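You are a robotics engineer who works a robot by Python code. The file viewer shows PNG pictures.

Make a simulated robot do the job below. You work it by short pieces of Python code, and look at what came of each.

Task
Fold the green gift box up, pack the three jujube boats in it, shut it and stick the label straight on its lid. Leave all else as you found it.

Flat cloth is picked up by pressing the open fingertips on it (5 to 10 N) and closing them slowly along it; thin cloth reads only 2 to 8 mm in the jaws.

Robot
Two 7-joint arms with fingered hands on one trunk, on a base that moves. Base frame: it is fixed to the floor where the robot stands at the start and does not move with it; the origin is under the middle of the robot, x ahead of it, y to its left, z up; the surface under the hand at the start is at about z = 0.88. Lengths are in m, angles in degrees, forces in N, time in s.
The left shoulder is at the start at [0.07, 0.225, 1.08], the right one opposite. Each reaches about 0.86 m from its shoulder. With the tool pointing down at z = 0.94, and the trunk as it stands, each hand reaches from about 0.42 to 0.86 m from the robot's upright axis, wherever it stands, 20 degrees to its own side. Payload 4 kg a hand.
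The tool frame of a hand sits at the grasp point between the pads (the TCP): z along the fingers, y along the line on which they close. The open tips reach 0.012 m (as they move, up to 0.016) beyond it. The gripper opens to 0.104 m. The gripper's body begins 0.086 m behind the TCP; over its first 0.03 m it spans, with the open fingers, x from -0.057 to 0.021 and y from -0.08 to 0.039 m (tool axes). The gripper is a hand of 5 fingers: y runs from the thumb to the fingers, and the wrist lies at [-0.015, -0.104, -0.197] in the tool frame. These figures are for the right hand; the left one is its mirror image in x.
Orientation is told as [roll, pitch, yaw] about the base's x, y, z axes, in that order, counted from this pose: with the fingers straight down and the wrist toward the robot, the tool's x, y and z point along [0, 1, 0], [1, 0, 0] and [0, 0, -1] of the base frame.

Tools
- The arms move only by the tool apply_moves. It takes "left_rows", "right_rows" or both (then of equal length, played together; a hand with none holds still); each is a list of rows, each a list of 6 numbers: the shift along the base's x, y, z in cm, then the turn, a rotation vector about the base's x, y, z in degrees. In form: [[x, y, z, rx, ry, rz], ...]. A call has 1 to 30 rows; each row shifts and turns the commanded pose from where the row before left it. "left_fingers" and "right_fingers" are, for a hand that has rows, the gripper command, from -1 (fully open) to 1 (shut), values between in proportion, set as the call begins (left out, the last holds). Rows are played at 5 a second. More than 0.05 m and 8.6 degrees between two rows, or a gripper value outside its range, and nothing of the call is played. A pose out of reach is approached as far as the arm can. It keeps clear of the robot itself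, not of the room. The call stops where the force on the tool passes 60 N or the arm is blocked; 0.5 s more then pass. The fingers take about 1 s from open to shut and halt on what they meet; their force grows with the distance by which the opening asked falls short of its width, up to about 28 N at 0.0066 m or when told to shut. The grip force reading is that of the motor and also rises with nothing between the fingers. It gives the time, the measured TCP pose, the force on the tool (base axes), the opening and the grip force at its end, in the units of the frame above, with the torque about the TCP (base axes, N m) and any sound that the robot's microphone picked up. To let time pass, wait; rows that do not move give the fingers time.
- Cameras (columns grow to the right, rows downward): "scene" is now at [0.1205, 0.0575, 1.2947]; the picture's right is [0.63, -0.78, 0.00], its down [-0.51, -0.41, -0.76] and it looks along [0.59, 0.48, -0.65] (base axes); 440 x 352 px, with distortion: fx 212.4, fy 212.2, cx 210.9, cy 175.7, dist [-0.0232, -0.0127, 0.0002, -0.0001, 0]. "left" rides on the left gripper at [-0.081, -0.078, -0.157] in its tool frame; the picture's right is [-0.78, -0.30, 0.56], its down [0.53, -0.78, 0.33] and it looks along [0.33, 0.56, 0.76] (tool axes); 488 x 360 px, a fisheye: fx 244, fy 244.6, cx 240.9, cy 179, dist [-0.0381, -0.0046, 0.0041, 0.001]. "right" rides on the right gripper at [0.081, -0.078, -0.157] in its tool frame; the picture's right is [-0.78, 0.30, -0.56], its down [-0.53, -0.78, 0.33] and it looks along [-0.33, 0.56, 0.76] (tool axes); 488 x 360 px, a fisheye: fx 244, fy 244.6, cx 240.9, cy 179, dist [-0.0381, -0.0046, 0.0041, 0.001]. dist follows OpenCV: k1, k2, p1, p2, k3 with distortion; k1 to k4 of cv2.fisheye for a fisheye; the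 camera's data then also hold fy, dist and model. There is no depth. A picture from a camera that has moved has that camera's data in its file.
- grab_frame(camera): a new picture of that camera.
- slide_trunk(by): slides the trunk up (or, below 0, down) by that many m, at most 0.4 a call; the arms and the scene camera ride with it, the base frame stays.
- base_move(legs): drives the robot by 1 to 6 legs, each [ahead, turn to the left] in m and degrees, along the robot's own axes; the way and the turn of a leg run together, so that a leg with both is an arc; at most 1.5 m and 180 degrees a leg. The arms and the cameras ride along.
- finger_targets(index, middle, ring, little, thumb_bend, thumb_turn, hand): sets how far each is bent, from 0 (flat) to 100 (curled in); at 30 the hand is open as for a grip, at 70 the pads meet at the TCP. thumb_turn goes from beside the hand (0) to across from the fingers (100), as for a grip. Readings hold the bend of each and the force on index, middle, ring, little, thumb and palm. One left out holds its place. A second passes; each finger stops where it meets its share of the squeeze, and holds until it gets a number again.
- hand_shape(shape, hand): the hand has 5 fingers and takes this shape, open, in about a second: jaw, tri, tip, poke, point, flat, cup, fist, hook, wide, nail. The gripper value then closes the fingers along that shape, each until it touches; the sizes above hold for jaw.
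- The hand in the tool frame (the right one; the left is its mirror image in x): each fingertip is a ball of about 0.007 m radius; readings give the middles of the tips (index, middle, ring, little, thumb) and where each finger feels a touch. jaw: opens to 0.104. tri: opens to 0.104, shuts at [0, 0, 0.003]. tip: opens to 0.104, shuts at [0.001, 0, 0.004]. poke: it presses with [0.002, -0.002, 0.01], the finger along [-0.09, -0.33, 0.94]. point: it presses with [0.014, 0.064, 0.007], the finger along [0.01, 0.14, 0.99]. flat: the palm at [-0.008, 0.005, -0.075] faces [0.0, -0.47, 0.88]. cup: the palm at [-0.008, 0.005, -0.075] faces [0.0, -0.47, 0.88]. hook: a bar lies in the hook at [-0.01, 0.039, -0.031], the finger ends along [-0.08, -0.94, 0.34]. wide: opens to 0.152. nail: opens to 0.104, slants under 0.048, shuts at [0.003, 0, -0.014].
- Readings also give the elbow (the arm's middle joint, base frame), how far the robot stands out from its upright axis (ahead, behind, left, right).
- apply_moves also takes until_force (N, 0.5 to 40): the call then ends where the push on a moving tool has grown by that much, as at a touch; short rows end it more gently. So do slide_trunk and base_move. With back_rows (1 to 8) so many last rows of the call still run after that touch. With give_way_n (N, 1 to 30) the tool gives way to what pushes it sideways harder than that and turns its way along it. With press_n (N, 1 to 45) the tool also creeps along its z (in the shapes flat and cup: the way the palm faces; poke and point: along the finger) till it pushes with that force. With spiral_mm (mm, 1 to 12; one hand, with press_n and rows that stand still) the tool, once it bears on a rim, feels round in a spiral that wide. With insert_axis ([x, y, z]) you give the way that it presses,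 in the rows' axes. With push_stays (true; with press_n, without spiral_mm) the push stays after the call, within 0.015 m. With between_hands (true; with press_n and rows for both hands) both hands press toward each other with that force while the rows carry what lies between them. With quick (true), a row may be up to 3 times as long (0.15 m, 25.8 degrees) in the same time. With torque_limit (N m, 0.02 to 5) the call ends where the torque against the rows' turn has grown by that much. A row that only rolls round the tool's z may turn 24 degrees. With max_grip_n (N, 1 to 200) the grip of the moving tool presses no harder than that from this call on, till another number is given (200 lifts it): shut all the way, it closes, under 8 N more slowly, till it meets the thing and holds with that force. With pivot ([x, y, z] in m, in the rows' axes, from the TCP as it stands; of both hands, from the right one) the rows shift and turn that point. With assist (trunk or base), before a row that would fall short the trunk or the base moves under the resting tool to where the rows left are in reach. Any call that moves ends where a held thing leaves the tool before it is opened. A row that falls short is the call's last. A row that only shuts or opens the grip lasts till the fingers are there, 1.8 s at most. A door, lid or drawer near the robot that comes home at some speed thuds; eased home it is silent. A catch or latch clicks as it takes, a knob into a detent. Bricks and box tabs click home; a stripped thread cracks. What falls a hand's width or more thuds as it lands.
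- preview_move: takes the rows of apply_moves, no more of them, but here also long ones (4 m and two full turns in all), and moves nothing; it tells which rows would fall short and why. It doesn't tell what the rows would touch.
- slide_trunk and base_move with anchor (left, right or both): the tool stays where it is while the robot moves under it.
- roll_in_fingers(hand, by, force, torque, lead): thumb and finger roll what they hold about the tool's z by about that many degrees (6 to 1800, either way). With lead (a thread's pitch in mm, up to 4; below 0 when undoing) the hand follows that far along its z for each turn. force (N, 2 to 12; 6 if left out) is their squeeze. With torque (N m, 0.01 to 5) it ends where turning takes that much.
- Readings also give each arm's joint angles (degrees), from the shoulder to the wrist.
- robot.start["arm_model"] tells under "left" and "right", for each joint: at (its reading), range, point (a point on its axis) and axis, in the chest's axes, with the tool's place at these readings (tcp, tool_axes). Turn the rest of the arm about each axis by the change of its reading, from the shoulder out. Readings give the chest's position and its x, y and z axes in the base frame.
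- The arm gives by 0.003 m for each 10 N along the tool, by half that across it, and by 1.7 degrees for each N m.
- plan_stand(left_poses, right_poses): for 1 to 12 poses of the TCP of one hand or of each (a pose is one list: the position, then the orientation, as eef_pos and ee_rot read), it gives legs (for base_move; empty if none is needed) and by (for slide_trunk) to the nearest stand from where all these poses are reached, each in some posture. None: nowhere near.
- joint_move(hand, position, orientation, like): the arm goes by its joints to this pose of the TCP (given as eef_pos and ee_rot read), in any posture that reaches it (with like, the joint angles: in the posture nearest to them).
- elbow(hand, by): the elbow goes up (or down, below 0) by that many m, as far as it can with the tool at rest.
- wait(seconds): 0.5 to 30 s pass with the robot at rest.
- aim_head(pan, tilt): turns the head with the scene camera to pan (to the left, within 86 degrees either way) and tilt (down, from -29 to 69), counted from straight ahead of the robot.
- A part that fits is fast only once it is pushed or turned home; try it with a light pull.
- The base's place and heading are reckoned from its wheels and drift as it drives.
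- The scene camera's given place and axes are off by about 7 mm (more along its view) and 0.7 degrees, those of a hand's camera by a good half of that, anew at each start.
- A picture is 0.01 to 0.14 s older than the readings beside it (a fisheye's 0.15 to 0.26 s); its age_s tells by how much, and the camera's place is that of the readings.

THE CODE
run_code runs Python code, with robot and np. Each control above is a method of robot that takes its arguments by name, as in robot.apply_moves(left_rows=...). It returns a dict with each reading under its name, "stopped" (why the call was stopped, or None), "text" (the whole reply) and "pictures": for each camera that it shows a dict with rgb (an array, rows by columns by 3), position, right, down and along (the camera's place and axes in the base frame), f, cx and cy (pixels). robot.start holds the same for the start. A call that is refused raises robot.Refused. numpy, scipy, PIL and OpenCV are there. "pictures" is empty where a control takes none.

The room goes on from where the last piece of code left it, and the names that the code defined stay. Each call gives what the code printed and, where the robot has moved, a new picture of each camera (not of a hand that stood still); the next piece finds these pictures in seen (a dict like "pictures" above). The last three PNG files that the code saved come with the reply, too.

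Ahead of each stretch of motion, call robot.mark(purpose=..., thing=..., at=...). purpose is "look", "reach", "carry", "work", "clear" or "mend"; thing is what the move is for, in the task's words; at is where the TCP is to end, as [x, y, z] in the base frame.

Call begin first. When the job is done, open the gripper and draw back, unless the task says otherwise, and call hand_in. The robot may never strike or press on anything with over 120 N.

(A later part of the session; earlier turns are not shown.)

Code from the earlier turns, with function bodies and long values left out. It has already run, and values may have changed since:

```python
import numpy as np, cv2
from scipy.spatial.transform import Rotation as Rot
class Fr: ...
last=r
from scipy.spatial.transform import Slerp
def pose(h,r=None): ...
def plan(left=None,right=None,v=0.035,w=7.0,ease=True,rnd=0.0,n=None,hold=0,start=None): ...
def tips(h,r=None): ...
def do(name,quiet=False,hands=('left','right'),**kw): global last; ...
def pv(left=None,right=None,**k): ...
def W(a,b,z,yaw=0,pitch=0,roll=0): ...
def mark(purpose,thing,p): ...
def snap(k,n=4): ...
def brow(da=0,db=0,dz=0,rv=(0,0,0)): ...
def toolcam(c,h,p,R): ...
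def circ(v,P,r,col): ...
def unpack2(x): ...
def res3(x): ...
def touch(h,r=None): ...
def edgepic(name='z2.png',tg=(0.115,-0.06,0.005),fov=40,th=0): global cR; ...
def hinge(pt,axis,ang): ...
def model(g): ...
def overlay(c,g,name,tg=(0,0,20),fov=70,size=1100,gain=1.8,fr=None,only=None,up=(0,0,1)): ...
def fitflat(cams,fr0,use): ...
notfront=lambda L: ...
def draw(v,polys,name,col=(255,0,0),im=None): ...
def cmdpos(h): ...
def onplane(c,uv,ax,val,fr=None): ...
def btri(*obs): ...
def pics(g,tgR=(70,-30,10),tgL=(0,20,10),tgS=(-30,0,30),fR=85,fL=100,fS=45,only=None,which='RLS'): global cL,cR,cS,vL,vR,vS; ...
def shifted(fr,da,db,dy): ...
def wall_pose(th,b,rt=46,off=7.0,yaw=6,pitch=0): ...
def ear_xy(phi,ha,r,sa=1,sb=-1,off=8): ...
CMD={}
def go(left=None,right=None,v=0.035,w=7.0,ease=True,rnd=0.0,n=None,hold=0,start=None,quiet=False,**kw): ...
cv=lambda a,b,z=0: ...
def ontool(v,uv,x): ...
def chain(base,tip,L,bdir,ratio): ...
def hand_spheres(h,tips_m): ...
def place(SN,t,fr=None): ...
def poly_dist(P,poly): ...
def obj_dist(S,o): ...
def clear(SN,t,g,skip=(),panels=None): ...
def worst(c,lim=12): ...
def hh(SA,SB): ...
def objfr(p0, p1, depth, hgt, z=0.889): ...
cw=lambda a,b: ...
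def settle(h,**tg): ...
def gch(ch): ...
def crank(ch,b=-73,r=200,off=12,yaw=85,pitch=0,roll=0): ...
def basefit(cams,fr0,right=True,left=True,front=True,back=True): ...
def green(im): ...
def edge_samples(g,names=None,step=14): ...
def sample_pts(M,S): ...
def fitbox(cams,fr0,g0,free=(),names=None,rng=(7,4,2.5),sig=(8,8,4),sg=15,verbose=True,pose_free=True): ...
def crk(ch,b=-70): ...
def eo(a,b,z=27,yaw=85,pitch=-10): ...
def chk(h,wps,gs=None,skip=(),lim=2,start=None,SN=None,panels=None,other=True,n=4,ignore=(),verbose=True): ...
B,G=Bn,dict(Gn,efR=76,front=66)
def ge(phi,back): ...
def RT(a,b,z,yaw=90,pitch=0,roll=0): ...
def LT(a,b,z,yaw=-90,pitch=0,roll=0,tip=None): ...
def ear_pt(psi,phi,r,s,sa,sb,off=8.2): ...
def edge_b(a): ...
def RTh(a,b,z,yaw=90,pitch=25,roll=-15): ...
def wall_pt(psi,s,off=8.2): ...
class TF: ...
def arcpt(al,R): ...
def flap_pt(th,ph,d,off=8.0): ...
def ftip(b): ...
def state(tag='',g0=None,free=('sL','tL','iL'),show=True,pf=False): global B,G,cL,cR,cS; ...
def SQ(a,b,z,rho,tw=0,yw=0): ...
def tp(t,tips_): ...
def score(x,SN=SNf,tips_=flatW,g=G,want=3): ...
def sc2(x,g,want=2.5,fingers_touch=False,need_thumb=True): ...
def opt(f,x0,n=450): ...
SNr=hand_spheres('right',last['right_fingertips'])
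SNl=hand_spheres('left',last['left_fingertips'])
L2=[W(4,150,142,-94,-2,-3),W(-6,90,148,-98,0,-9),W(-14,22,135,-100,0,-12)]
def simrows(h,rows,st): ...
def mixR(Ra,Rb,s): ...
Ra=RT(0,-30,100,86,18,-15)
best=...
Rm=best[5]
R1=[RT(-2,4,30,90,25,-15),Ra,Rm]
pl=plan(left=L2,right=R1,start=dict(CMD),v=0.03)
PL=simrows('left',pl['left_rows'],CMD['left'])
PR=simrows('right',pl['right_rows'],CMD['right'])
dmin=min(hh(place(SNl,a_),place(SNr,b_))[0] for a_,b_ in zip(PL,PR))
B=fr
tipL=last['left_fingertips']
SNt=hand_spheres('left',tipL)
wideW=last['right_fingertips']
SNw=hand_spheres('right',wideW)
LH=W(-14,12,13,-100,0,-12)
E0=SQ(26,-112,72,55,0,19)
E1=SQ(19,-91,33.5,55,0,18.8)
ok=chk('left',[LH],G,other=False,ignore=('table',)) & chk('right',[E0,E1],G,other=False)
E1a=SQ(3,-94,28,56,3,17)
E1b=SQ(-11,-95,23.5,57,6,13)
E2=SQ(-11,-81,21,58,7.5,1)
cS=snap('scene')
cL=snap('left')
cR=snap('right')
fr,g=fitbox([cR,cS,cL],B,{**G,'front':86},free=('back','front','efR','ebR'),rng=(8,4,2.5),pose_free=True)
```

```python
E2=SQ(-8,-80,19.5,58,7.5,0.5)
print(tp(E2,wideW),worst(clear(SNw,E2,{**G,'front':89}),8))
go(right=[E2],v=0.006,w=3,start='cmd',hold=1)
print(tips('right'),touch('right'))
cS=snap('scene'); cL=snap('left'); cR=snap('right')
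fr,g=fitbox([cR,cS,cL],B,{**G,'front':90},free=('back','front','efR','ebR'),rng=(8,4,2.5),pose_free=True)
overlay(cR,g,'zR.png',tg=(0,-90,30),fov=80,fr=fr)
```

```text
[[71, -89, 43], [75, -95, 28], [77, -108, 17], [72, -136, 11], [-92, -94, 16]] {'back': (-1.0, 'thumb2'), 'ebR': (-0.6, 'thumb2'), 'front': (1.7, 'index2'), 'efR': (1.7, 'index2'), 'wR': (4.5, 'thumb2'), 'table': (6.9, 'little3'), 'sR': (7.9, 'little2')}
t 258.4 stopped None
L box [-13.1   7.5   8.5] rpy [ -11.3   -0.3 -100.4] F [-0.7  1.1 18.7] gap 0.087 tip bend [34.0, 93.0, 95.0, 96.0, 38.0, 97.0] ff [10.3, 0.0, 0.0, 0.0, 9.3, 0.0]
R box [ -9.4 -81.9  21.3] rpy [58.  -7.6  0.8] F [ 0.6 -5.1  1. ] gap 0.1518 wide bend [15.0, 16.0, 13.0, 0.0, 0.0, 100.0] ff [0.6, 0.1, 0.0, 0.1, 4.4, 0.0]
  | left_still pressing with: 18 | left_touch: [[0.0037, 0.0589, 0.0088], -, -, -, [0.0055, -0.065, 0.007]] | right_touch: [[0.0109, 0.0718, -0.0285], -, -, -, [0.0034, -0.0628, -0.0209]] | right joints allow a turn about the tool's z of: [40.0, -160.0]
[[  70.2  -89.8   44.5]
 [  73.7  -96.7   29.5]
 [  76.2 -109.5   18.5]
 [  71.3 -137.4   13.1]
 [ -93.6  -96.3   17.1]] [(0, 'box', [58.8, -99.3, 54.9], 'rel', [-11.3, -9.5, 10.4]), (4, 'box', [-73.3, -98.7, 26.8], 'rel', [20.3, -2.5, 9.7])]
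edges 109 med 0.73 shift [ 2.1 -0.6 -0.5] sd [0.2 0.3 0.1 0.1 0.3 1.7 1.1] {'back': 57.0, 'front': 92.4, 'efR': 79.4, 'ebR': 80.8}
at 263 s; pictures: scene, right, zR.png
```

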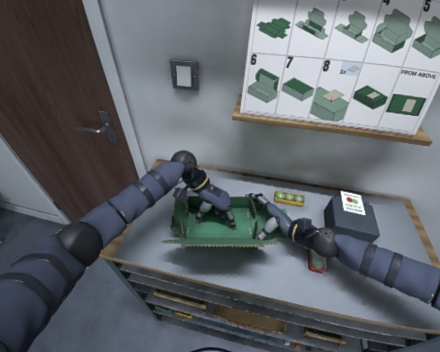

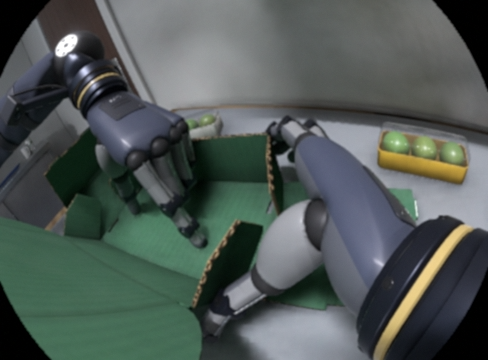

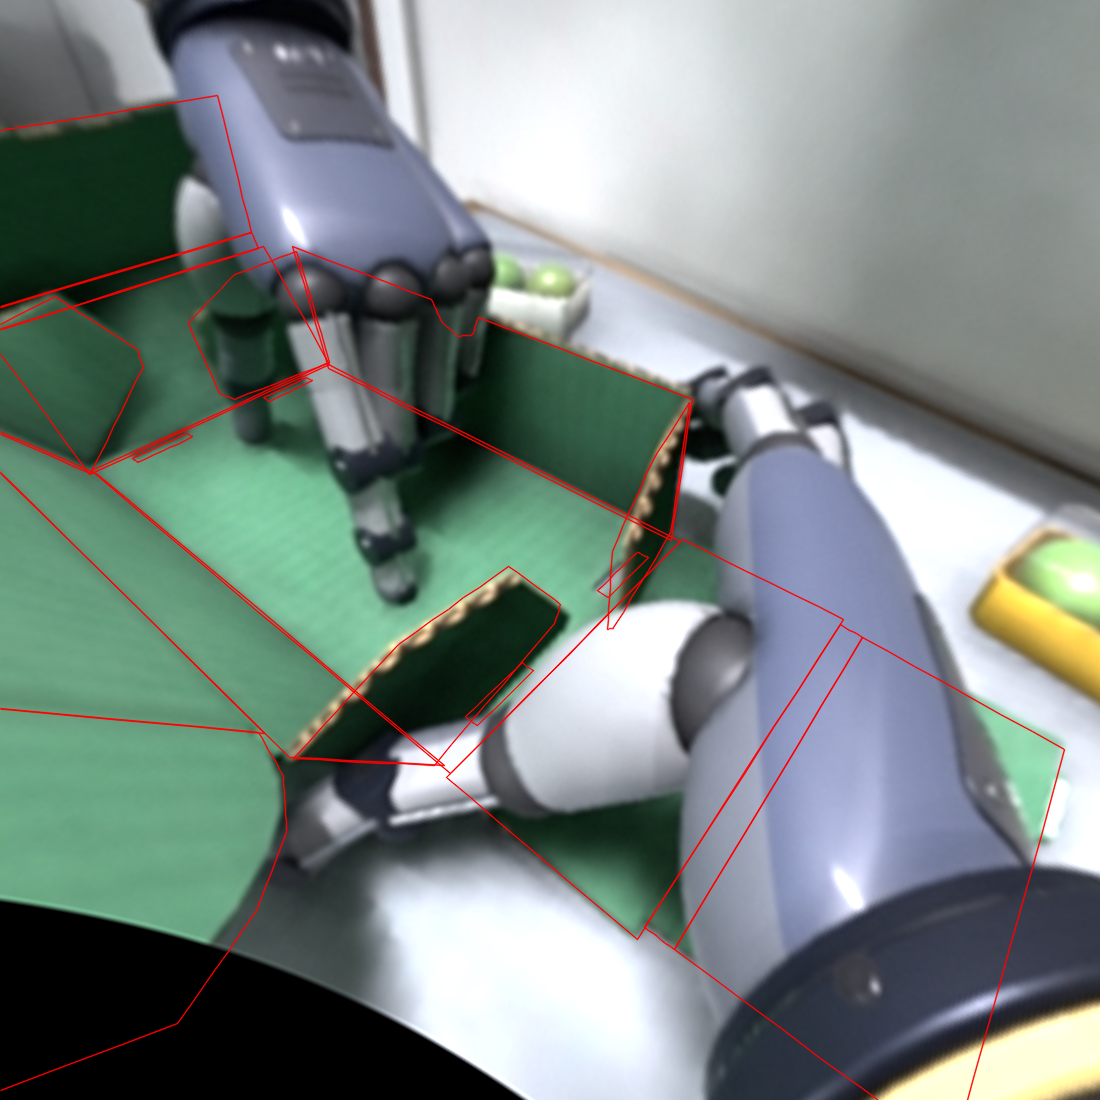

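```python
E2b=SQ(-1.5,-81,23,58,6.5,0.5)
go(right=[E2b],v=0.004,w=3,start='cmd',quiet=True); print(touch('right'),last['right_finger forces'])
r=do('apply_moves',right_rows=[[0]*6]*4,right_fingers=1-2*137/152,max_grip_n=10)
print(tips('right'),touch('right'))
cS=snap('scene'); cL=snap('left'); cR=snap('right')
fr,g=fitbox([cR,cS,cL],B,{**G,'front':90,'back':76,'ebR':80},free=('back','front','efR','ebR'),rng=(12,6,3),pose_free=True)
overlay(cR,g,'zR.png',tg=(0,-90,30),fov=80,fr=fr); overlay(cS,g,'zS.png',tg=(0,0,50),fov=45,gain=1.4,size=900,fr=fr)
```

```text
[(0, 'box', [68.2, -99.7, 55.0], 'rel', [-10.4, -8.7, 9.7]), (4, 'box', [-67.6, -100.3, 30.1], 'rel', [19.3, -1.6, 8.8])] [0.5, 0.1, 0.0, 0.0, 5.2, 0.0]
t 268.2 stopped None
L box [-13.    7.7   8.5] rpy [ -11.2   -0.3 -100.4] F [-0.4  0.8 18.5] gap 0.0875 tip bend [34.0, 93.0, 95.0, 96.0, 38.0, 97.0] ff [10.3, 0.0, 0.1, 0.1, 8.5, 0.1]
R box [ -3.3 -83.4  24.9] rpy [57.9 -6.5  0.5] F [-0.3 -6.   2. ] gap 0.1439 wide bend [16.0, 21.0, 20.0, 15.0, 0.0, 100.0] ff [1.5, 0.0, 0.0, 0.1, 4.6, 0.0]
  | left_mean force: [-0.23, 0.32, 18.97] | left_still pressing with: 18 | left_touch: [[0.0036, 0.0577, 0.0082], -, -, -, [0.0042, -0.0652, 0.0071]] | right_mean force: [0.56, -5.07, 0.81] | right_touch: [[0.0101, 0.0725, -0.0264], -, -, -, [0.0015, -0.0619, -0.0198]] | right joints allow a turn about the tool's z of: [40.0, -160.0]
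[[  75.7  -90.9   46. ]
 [  72.7  -94.3   27.9]
 [  72.9 -104.5   15.6]
 [  67.  -129.2   11.4]
 [ -81.5  -92.9   20.8]] [(0, 'box', [66.4, -99.8, 55.5], 'rel', [-9.4, -8.9, 9.6]), (4, 'box', [-66.0, -100.0, 29.6], 'rel', [15.6, -7.0, 8.8])]
edges 115 med 1.12 shift [ 1.6  0.5 -0.5] sd [0.2 0.3 0.1 0.1 0.4 2.8 1.4] {'back': 75.6, 'front': 89.8, 'efR': 78.2, 'ebR': 80.5}
at 273 s; pictures: scene, right, zR.png, zS.png
```

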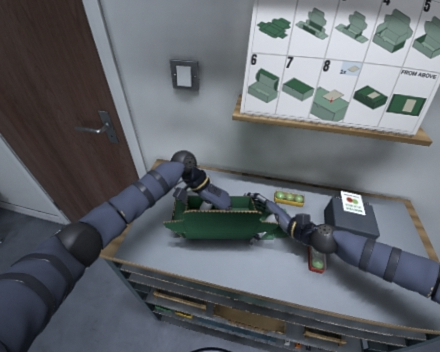

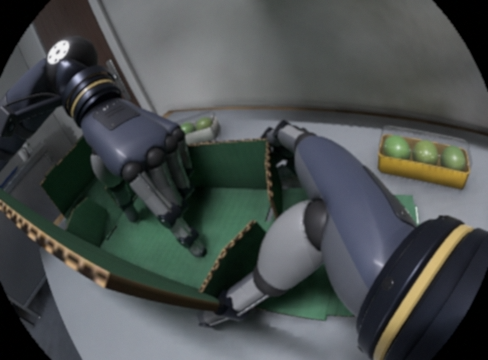

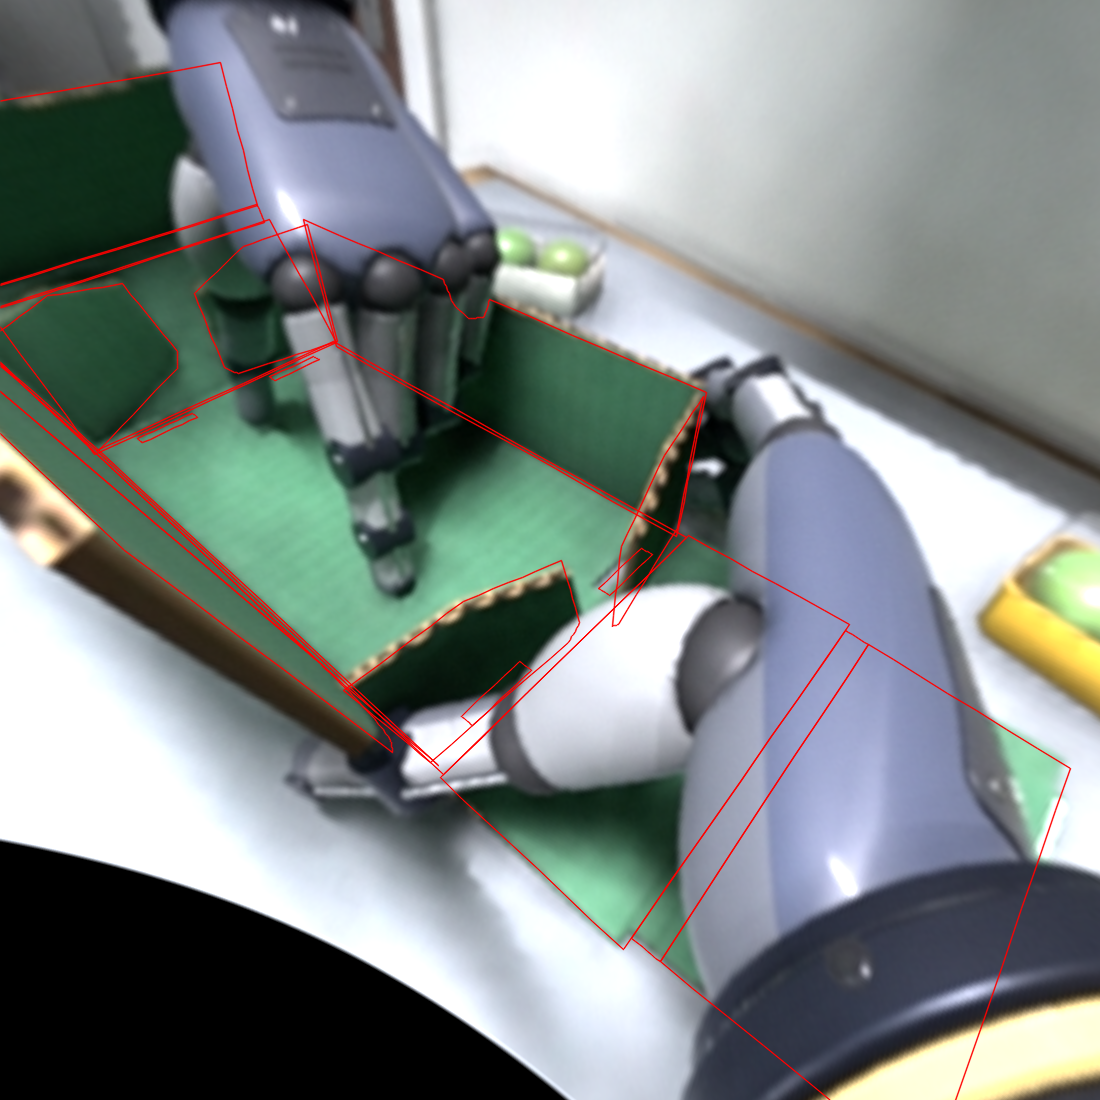

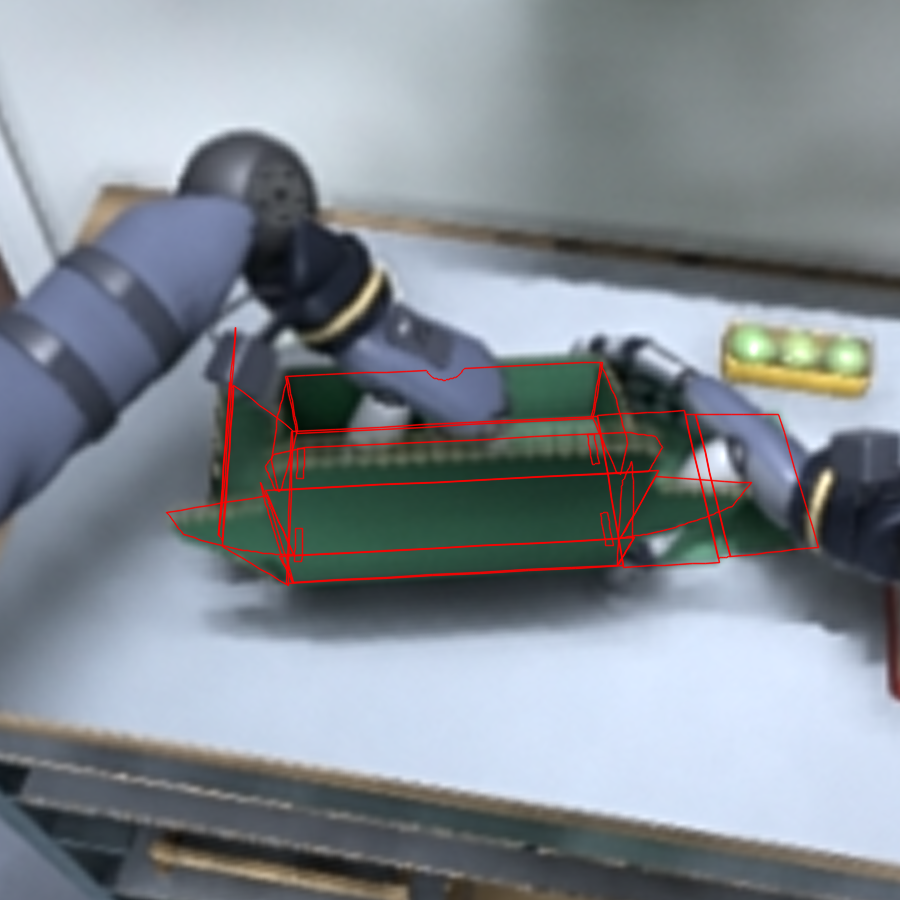

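```python
print(cmdpos('left')[0]-pose('left')[0])
ax=(tips('left')[4]-tips('left')[0]); ax=ax/np.linalg.norm(ax); axw=B.R@ax     # along the two fingertips, toward +b
piv=(B.w((tips('left')[4]+tips('left')[0])/2000)-pose('left')[0])
rowsL=[[0,0,0,*(axw*2.0)]]*3
t=(pose('left')[0]+piv-Rot.from_rotvec(np.radians(axw*6)).apply(piv),Rot.from_rotvec(np.radians(axw*6)).as_matrix()@pose('left')[1])
SNt=hand_spheres('left',last['left_fingertips'])
print(worst(clear(SNt,pose('left'),{**G,'back':88,'front':90}),14)); c_=clear(SNt,t,{**G,'back':88,'front':90}); print(worst(c_,14))
if c_['flap'][0]>0 and c_['front'][0]>0:
    do('apply_moves',left_rows=rowsL,pivot=list(map(float,piv)),quiet=True)
    r=do('apply_moves',right_rows=[brow(da=0.5,db=-1)]*3+[[0]*6]*4,right_fingers=1-2*124/152,max_grip_n=10)
    CMD['right']=SQ(0,-84,23,58,6.5,0.5)
    print(tips('right'),touch('right'),B.R.T@np.array(last['right_mean force']))
    cS=snap('scene'); cL=snap('left'); cR=snap('right')
    fr,g=fitbox([cR,cS,cL],B,{**G,'front':90,'back':86,'ebR':80,'efR':78},free=('back','front'),rng=(10,6,3),pose_free=True)
    overlay(cR,g,'zR.png',tg=(0,-90,30),fov=80,fr=fr); overlay(cL,g,'zL.png',tg=(0,-30,30),fov=100,fr=fr)
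```

```text
[-0.00088565  0.00313615 -0.01146194]
{'flap': (-9.1, 'cam'), 'lid': (-3.1, 'cam'), 'base': (-0.9, 'index3'), 'table': (2.3, 'index3'), 'wL': (2.9, 'cam'), 'front': (11.1, 'little1')}
{'base': (-0.9, 'index3'), 'table': (2.3, 'index3'), 'front': (3.2, 'little1'), 'flap': (5.9, 'cam'), 'lid': (12.1, 'cam')}
t 278.5 stopped None
L box [-11.1   6.3   9.5] rpy [ -16.8   -0.6 -100.4] F [ 2.4  1.9 22.2] gap 0.0871 tip bend [34.0, 93.0, 95.0, 96.0, 38.0, 97.0] ff [11.7, 0.1, 0.0, 1.0, 10.2, 0.0]
R box [  0.2 -85.3  25.7] rpy [58.1 -6.8  0.2] F [-0.1 -2.1  1.6] gap 0.1201 wide bend [23.0, 27.0, 27.0, 25.0, 10.0, 98.0] ff [1.9, 0.7, 0.1, 0.1, 1.0, 0.1]
  | left_mean force: [1.73, 1.8, 20.85] | left_touch: [[0.0049, 0.0589, 0.0078], -, -, [0.0541, 0.0173, -0.0672], [0.0043, -0.0646, 0.0063]] | right_mean force: [0.7, -1.95, 1.38] | right_touch: [[0.01, 0.0609, -0.0225], [-0.0107, 0.0591, -0.0002], -, -, [-0.001, -0.0588, -0.0152]] | right joints allow a turn about the tool's z of: [40.0, -160.0]
[[  71.3  -85.7   41.8]
 [  65.8  -89.8   23.8]
 [  65.7 -101.    11.2]
 [  63.5 -125.9    8.7]
 [ -63.8  -88.4   17.8]] [(0, 'box', [58.3, -98.8, 53.1], 'rel', [-13.0, -13.2, 11.3]), (1, 'box', [60.0, -90.8, 23.8], 'rel', [-5.8, -1.0, -0.1]), (4, 'box', [-59.0, -98.9, 25.9], 'rel', [4.8, -10.6, 8.0])] [ 0.07160612 -2.07059715  1.38      ]
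edges 122 med 1.13 shift [ 0.2 -1.2  1. ] sd [0.2 0.3 0.1 0.1 0.4] {'back': 84.3, 'front': 89.9}
at 283 s; pictures: scene, right, left, zR.png, zL.png
```

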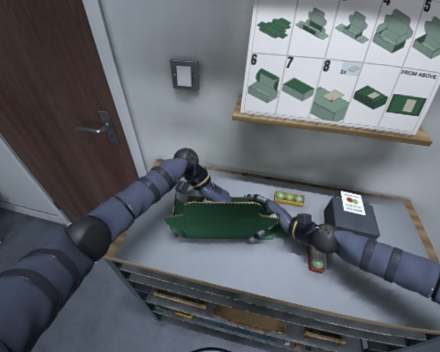

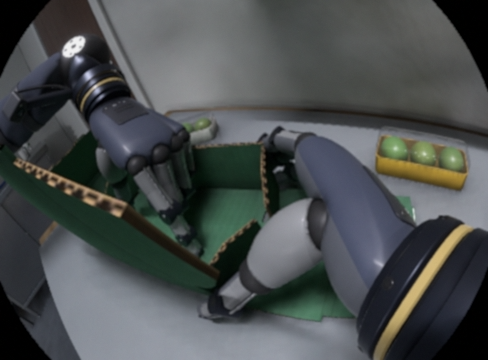

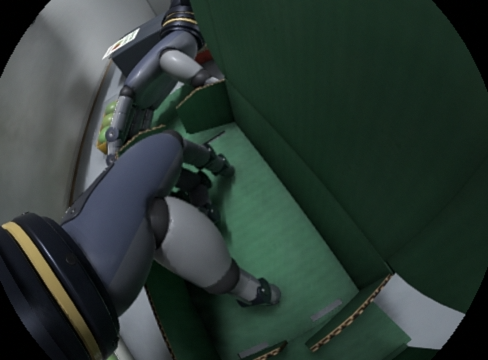

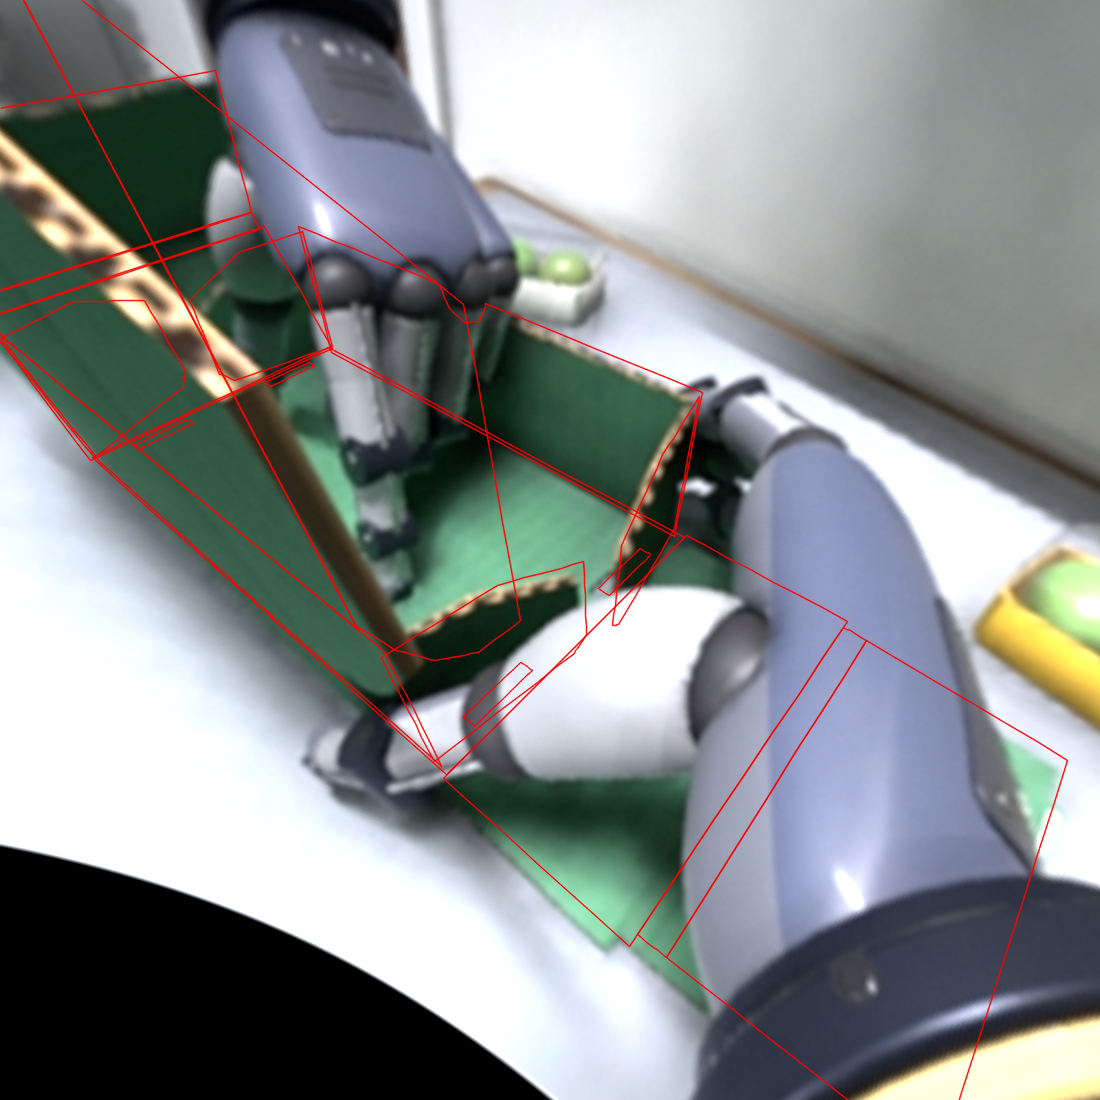

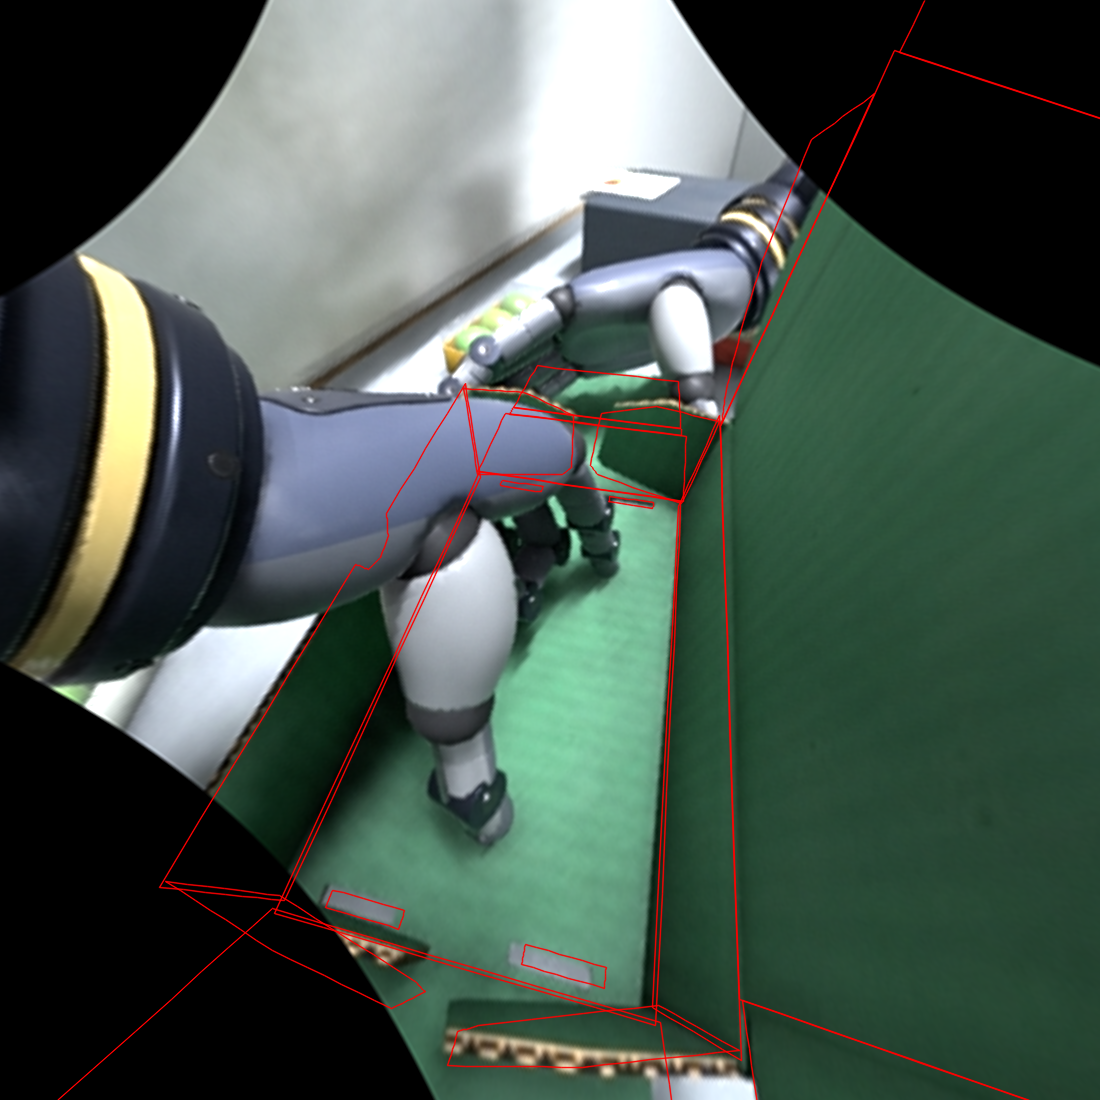

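```python
G.update(back=88,front=91,efL=78,ebL=76,ebR=80,efR=78,sL=55,tL=24,iL=23)
tip70=[[-0.002,0.042,0.005],tipL[1],tipL[2],tipL[3],[0.0,-0.042,0.004]]; SN70=hand_spheres('left',tip70); t70=np.array(tip70[0])
p0=pose('left'); cm=cmdpos('left')
Lup=[(p0[0]+np.array([0,0,0.03])+B.R@np.array([-0.002,0,0]),p0[1]),W(-8,20,95,-100,0,-17),W(-2,75,150,-97,-6,-14),W(0,170,150,-92,-22,-5),LT(-6,165,112,-90,-35,tip=t70),LT(-6,150,95,-90,-35,tip=t70)]
ok=chk('left',Lup[:2],G,SN=SNt,ignore=('table','base','front'),lim=1,n=6) & chk('left',Lup[2:],G,SN=SNt,start=Lup[1],lim=1,n=8,ignore=('iL',)) & chk('left',Lup[2:],G,SN=SN70,start=Lup[1],n=8)
print(worst(clear(SNt,Lup[0],G),10))
pv(left=Lup)
```

```text
clear {'flap': (6.5, 'cam', 0)}
clear {}
clear {}
{'flap': (8.8, 'cam')}
every row is in reach
left fingertips at the last pose, as now bent (base frame): [[0.5, 0.508, 0.982], [0.486, 0.584, 0.991], [0.499, 0.595, 0.996], [0.508, 0.603, 1.001], [0.471, 0.598, 0.921]]
at 288 s; pictures: scene
```

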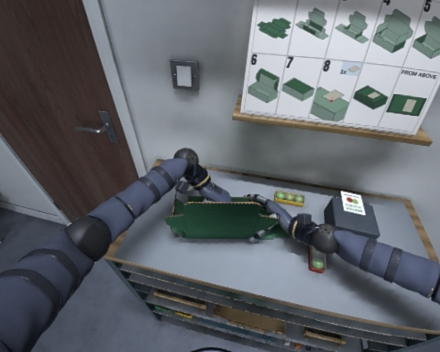

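```python
mark("reach","green gift box, left side wall",Lup[-1])
do('apply_moves',left_rows=[brow(dz=5),brow(dz=9,da=-0.5),brow(dz=14,da=-1),brow(dz=16,da=-0.5)])
print(touch('right'),last['right_finger forces'])
tr=touch('right'); held=len(tr)>=2 and any(x[0]==4 for x in tr)
if held:
    go(left=Lup[1:],v=0.028,left_fingers=1-2*70/104,hold=1)
    print(last['left_fingertips'],tips('left')[0],touch('right'))
cS=snap('scene'); cL=snap('left'); cR=snap('right')
fr,g=fitbox([cR,cS,cL],B,G,free=('back','front','sL','iL','ebL','efL'),rng=(8,4,2.5),pose_free=True)
overlay(cL,g,'zL.png',tg=(0,90,50),fov=70,fr=fr); overlay(cR,g,'zR.png',tg=(0,20,40),fov=80,fr=fr)
```

```text
t 289.5 stopped None
L box [-15.2  10.4  40.6] rpy [ -17.7    0.2 -100.2] F [ 0.1 -0.  -0.3] gap 0.0917 tip bend [32.0, 93.0, 95.0, 96.0, 34.0, 97.0] ff [0.0, 0.1, 0.0, 0.0, 0.0, 0.1]
R box [  0.4 -84.9  24.2] rpy [57.9 -6.6  0.4] F [-0.2 -0.   0.9] gap 0.1226 wide bend [22.0, 26.0, 27.0, 25.0, 0.0, 98.0] ff [1.5, 0.2, 0.1, 0.0, 1.7, 0.1]
  | right_touch: [[0.0088, 0.0608, -0.0231], -, -, -, [0.0004, -0.0618, -0.0161]] | left joints allow a turn about the tool's z of: [40.0, -190.0]
[(0, 'box', [58.7, -99.4, 50.8], 'rel', [-12.9, -14.3, 10.7]), (4, 'box', [-61.9, -98.8, 25.9], 'rel', [7.4, -10.3, 7.7])] [1.5, 0.2, 0.1, 0.0, 1.7, 0.1]
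t 292.6 stopped None
L box [ -2.9 189.   76. ] rpy [  0.  -35.1 -90.2] F [-0.3  0.9 -0.7] gap 0.0722 tip bend [43.0, 93.0, 95.0, 96.0, 42.0, 100.0] ff [0.0, 0.0, 0.0, 0.0, 0.0, 0.0]
R box [  0.4 -85.   23.9] rpy [57.9 -6.6  0.4] F [-0.1 -0.7 -1. ] gap 0.1225 wide bend [23.0, 26.0, 27.0, 25.0, 0.0, 98.0] ff [1.2, 0.1, 0.1, 0.1, 1.1, 0.0]
  | right_touch: [[0.0097, 0.0609, -0.0216], -, -, -, [0.0016, -0.062, -0.0158]] | left joints allow a turn about the tool's z of: [110.0, -220.0]
[[-0.0002, 0.0417, 0.004], [0.0092, -0.0039, -0.0472], [0.0253, -0.0072, -0.0556], [0.036, -0.0078, -0.0615], [0.0, -0.0433, 0.0025]] [ -3.2 152.6  96.7] [(0, 'box', [58.7, -97.7, 50.5], 'rel', [-12.8, -12.6, 10.7]), (4, 'box', [-62.2, -98.0, 26.5], 'rel', [7.1, -9.4, 8.6])]
edges 192 med 0.6 shift [0.2 2.8 0.1] sd [0.1 0.6 0.1 0.2 0.3 0.6 1.7 1.5 1.9] {'back': 89.5, 'front': 92.5, 'sL': 50.7, 'iL': 28.1, 'ebL': 61.4, 'efL': 93.8}
at 293 s; pictures: scene, left, zL.png, zR.png
```

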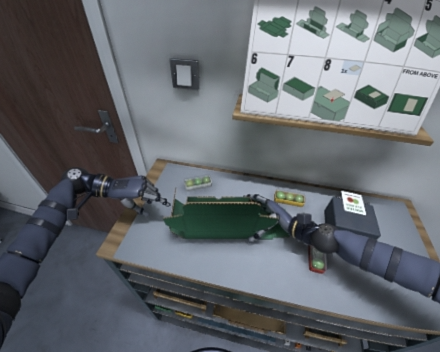

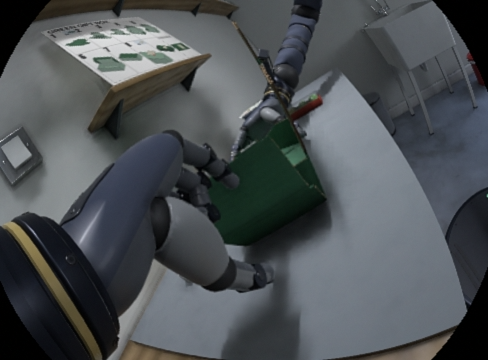

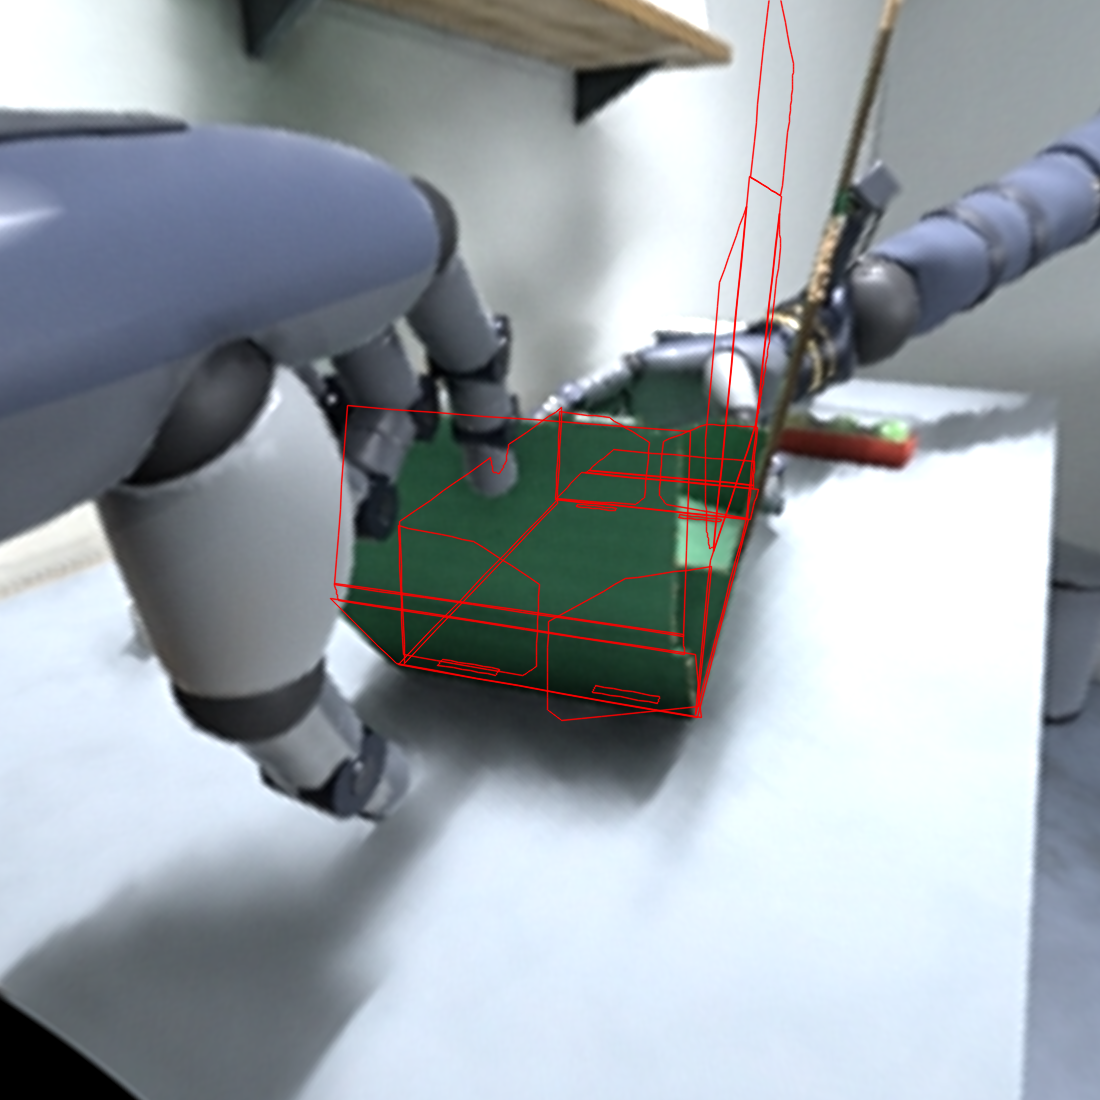

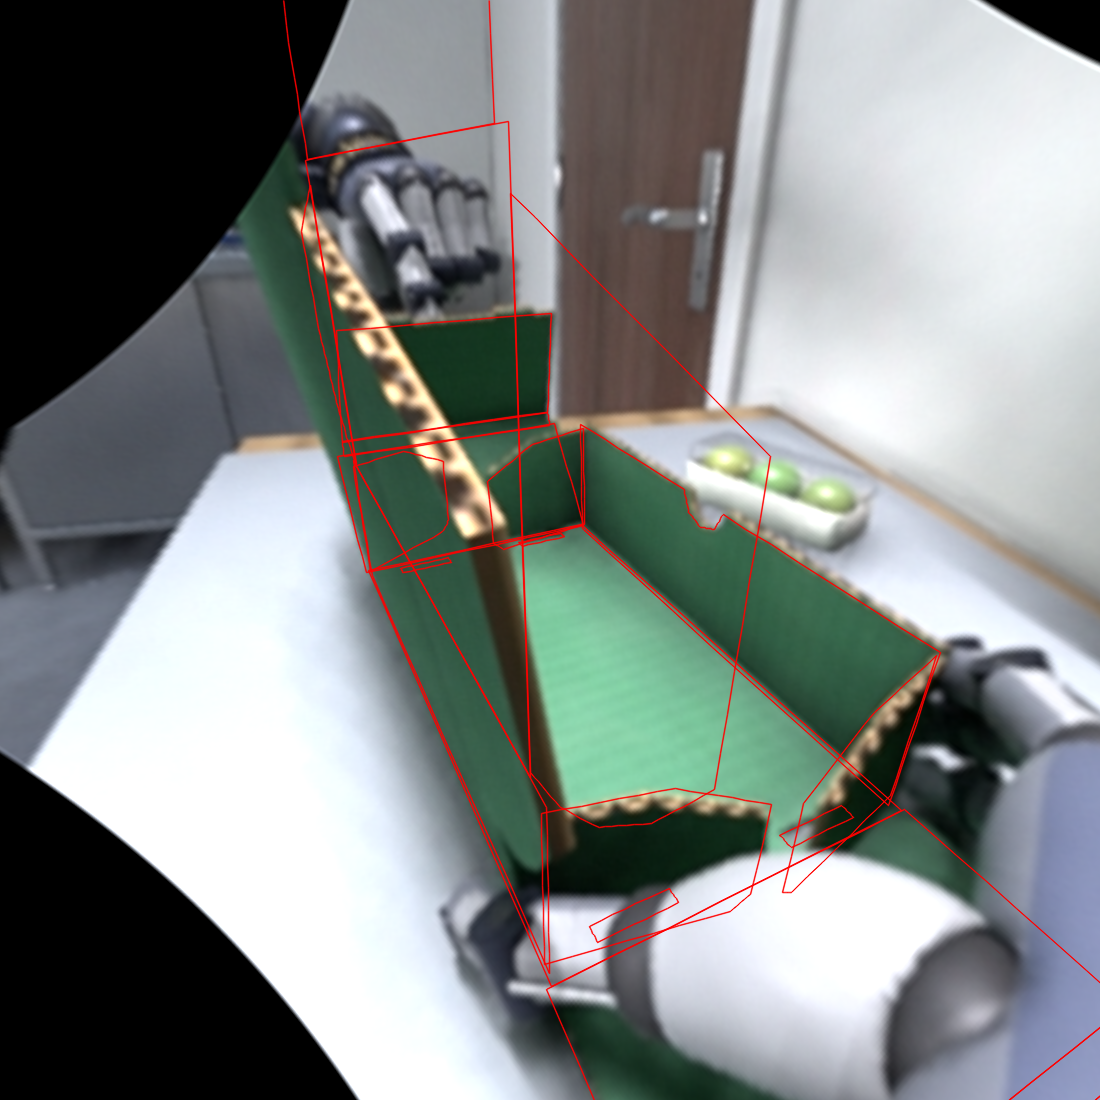

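```python
fr,g=fitbox([cR,cS,cL],B,{**G,'back':82,'sL':52,'iL':27},free=('back','front','sL','iL'),rng=(6,4,2.5),pose_free=True)
B=fr; G.update(sL=float(g['sL']),iL=float(g['iL']))
t70=np.array(last['left_fingertips'][0]); SN70=hand_spheres('left',last['left_fingertips'])
st=[(60,52,42,-35),(74,60,42,-35),(86,72,42,-32),(89,90,41,-25)]
wl=[LT(-6,*flap_pt(t,f,d),-90,p,tip=t70) for t,f,d,p in st]
print([np.round(flap_pt(t,f,d)) for t,f,d,p in st])
gs=[{**G,'back':90,'sL':t,'tL':f/2,'iL':f/2,'efL':88,'ebL':88} for t,f,d,p in st]
ok=chk('left',wl,gs,SN=SN70,skip=[('iL',['index3','index2'])])
if ok:
    mark("work","green gift box, left side wall",wl[-1])
    do('apply_moves',right_rows=[brow(da=0.5)]*2+[[0]*6]*2,right_fingers=1-2*114/152,max_grip_n=10)
    print(touch('right'))
    go(left=wl[:3],v=0.011,start='cmd',hold=1)
    print(tips('left')[0],touch('left'),touch('right'))
    fr,g=state(g0=gs[2],free=('sL','tL','iL','back','front'),pf=True)
```

```text
edges 217 med 0.64 shift [0.5 2.  0.2] sd [0.1 0.6 0.1 0.1 0.3 0.7 1.3] {'back': 80.8, 'front': 92.9, 'sL': 49.9, 'iL': 29.3}
[array([125., 101.]), array([ 95., 100.]), array([68., 89.]), array([58., 73.])]
clear {}
t 294.1 stopped None
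L box [ -2.8 186.7  76.4] rpy [  0.1 -35.  -90.4] F [ 1.   0.1 -0.7] gap 0.0722 tip bend [43.0, 93.0, 95.0, 96.0, 42.0, 100.0] ff [0.0, 0.1, 0.0, 0.0, 0.1, 0.0]
R box [ -1.1 -85.5  24.1] rpy [57.9 -6.6  0.2] F [ 1.6 -0.3  2.5] gap 0.1174 wide bend [25.0, 28.0, 29.0, 30.0, 38.0, 97.0] ff [2.5, 4.5, 1.6, 1.3, 9.3, 0.1]
  | left_mean force: [0.21, 0.06, 0.31] | right_mean force: [0.55, -0.97, 2.31] | right_touch: [[0.0084, 0.0601, -0.0184], [-0.0115, 0.0577, 0.0019], [-0.026, 0.0566, 0.0018], [-0.0476, 0.0563, -0.0176], [-0.0013, -0.0566, -0.0066]] | right joints allow a turn about the tool's z of: [40.0, -160.0]
[(0, 'box', [56.7, -96.4, 47.8], 'rel', [-8.6, -11.8, 8.8]), (1, 'box', [57.5, -89.8, 20.1], 'rel', [-6.1, 0.1, -1.1]), (2, 'box', [57.8, -97.6, 7.8], 'rel', [-4.6, 3.4, -0.8]), (3, 'box', [58.5, -125.5, -0.2], 'rel', [-0.9, -0.7, -4.6]), (4, 'box', [-57.6, -92.0, 20.0], 'rel', [5.2, -5.1, 1.8])]
t 296.7 stopped None
L box [ -6.  106.5  72.9] rpy [  0.  -32.3 -90. ] F [-0.3 -0.1  1.3] gap 0.0718 tip bend [42.0, 93.0, 95.0, 96.0, 42.0, 100.0] ff [1.0, 0.1, 0.1, 0.0, 0.1, 0.1]
R box [ -1.  -85.4  24.1] rpy [57.9 -6.6  0.4] F [ 0.4 -1.5  3.2] gap 0.1176 wide bend [25.0, 28.0, 29.0, 30.0, 38.0, 97.0] ff [2.7, 4.8, 1.7, 1.3, 10.0, 0.1]
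  | left_touch: [[-0.0029, 0.0458, 0.0099], -, -, -, -] | right_touch: [[0.0086, 0.0593, -0.0198], [-0.0104, 0.0583, 0.0023], [-0.0263, 0.057, 0.0023], [-0.0473, 0.0561, -0.0179], [0.0, -0.0581, -0.0086]] | left joints allow a turn about the tool's z of: [120.0, -150.0]
[-6.2 69.1 91.8] [(0, 'box', [-8.9, 62.5, 89.0], 'rel', [-2.7, -6.6, -2.8])] [(0, 'box', [56.0, -97.2, 48.6], 'rel', [-9.5, -12.9, 9.6]), (1, 'box', [58.1, -88.6, 20.8], 'rel', [-5.6, 1.0, -0.3]), (2, 'box', [58.4, -97.0, 7.3], 'rel', [-4.1, 3.6, -1.2]), (3, 'box', [58.6, -125.3, 0.2], 'rel', [-1.1, -0.8, -4.2]), (4, 'box', [-59.1, -93.1, 22.0], 'rel', [3.5, -6.1, 3.8])]
edges 187 med 0.59 shift [ 0.5  2.8 -0.2] sd [ 0.1  0.3  0.1  1.7 10.6 10.9  0.1  0.5] {'sL': 84.4, 'tL': 34.8, 'iL': 34.4, 'back': 91.4, 'front': 94.8}
at 297 s; pictures: scene, right, left, zL.png, zR.png, zS.png
```

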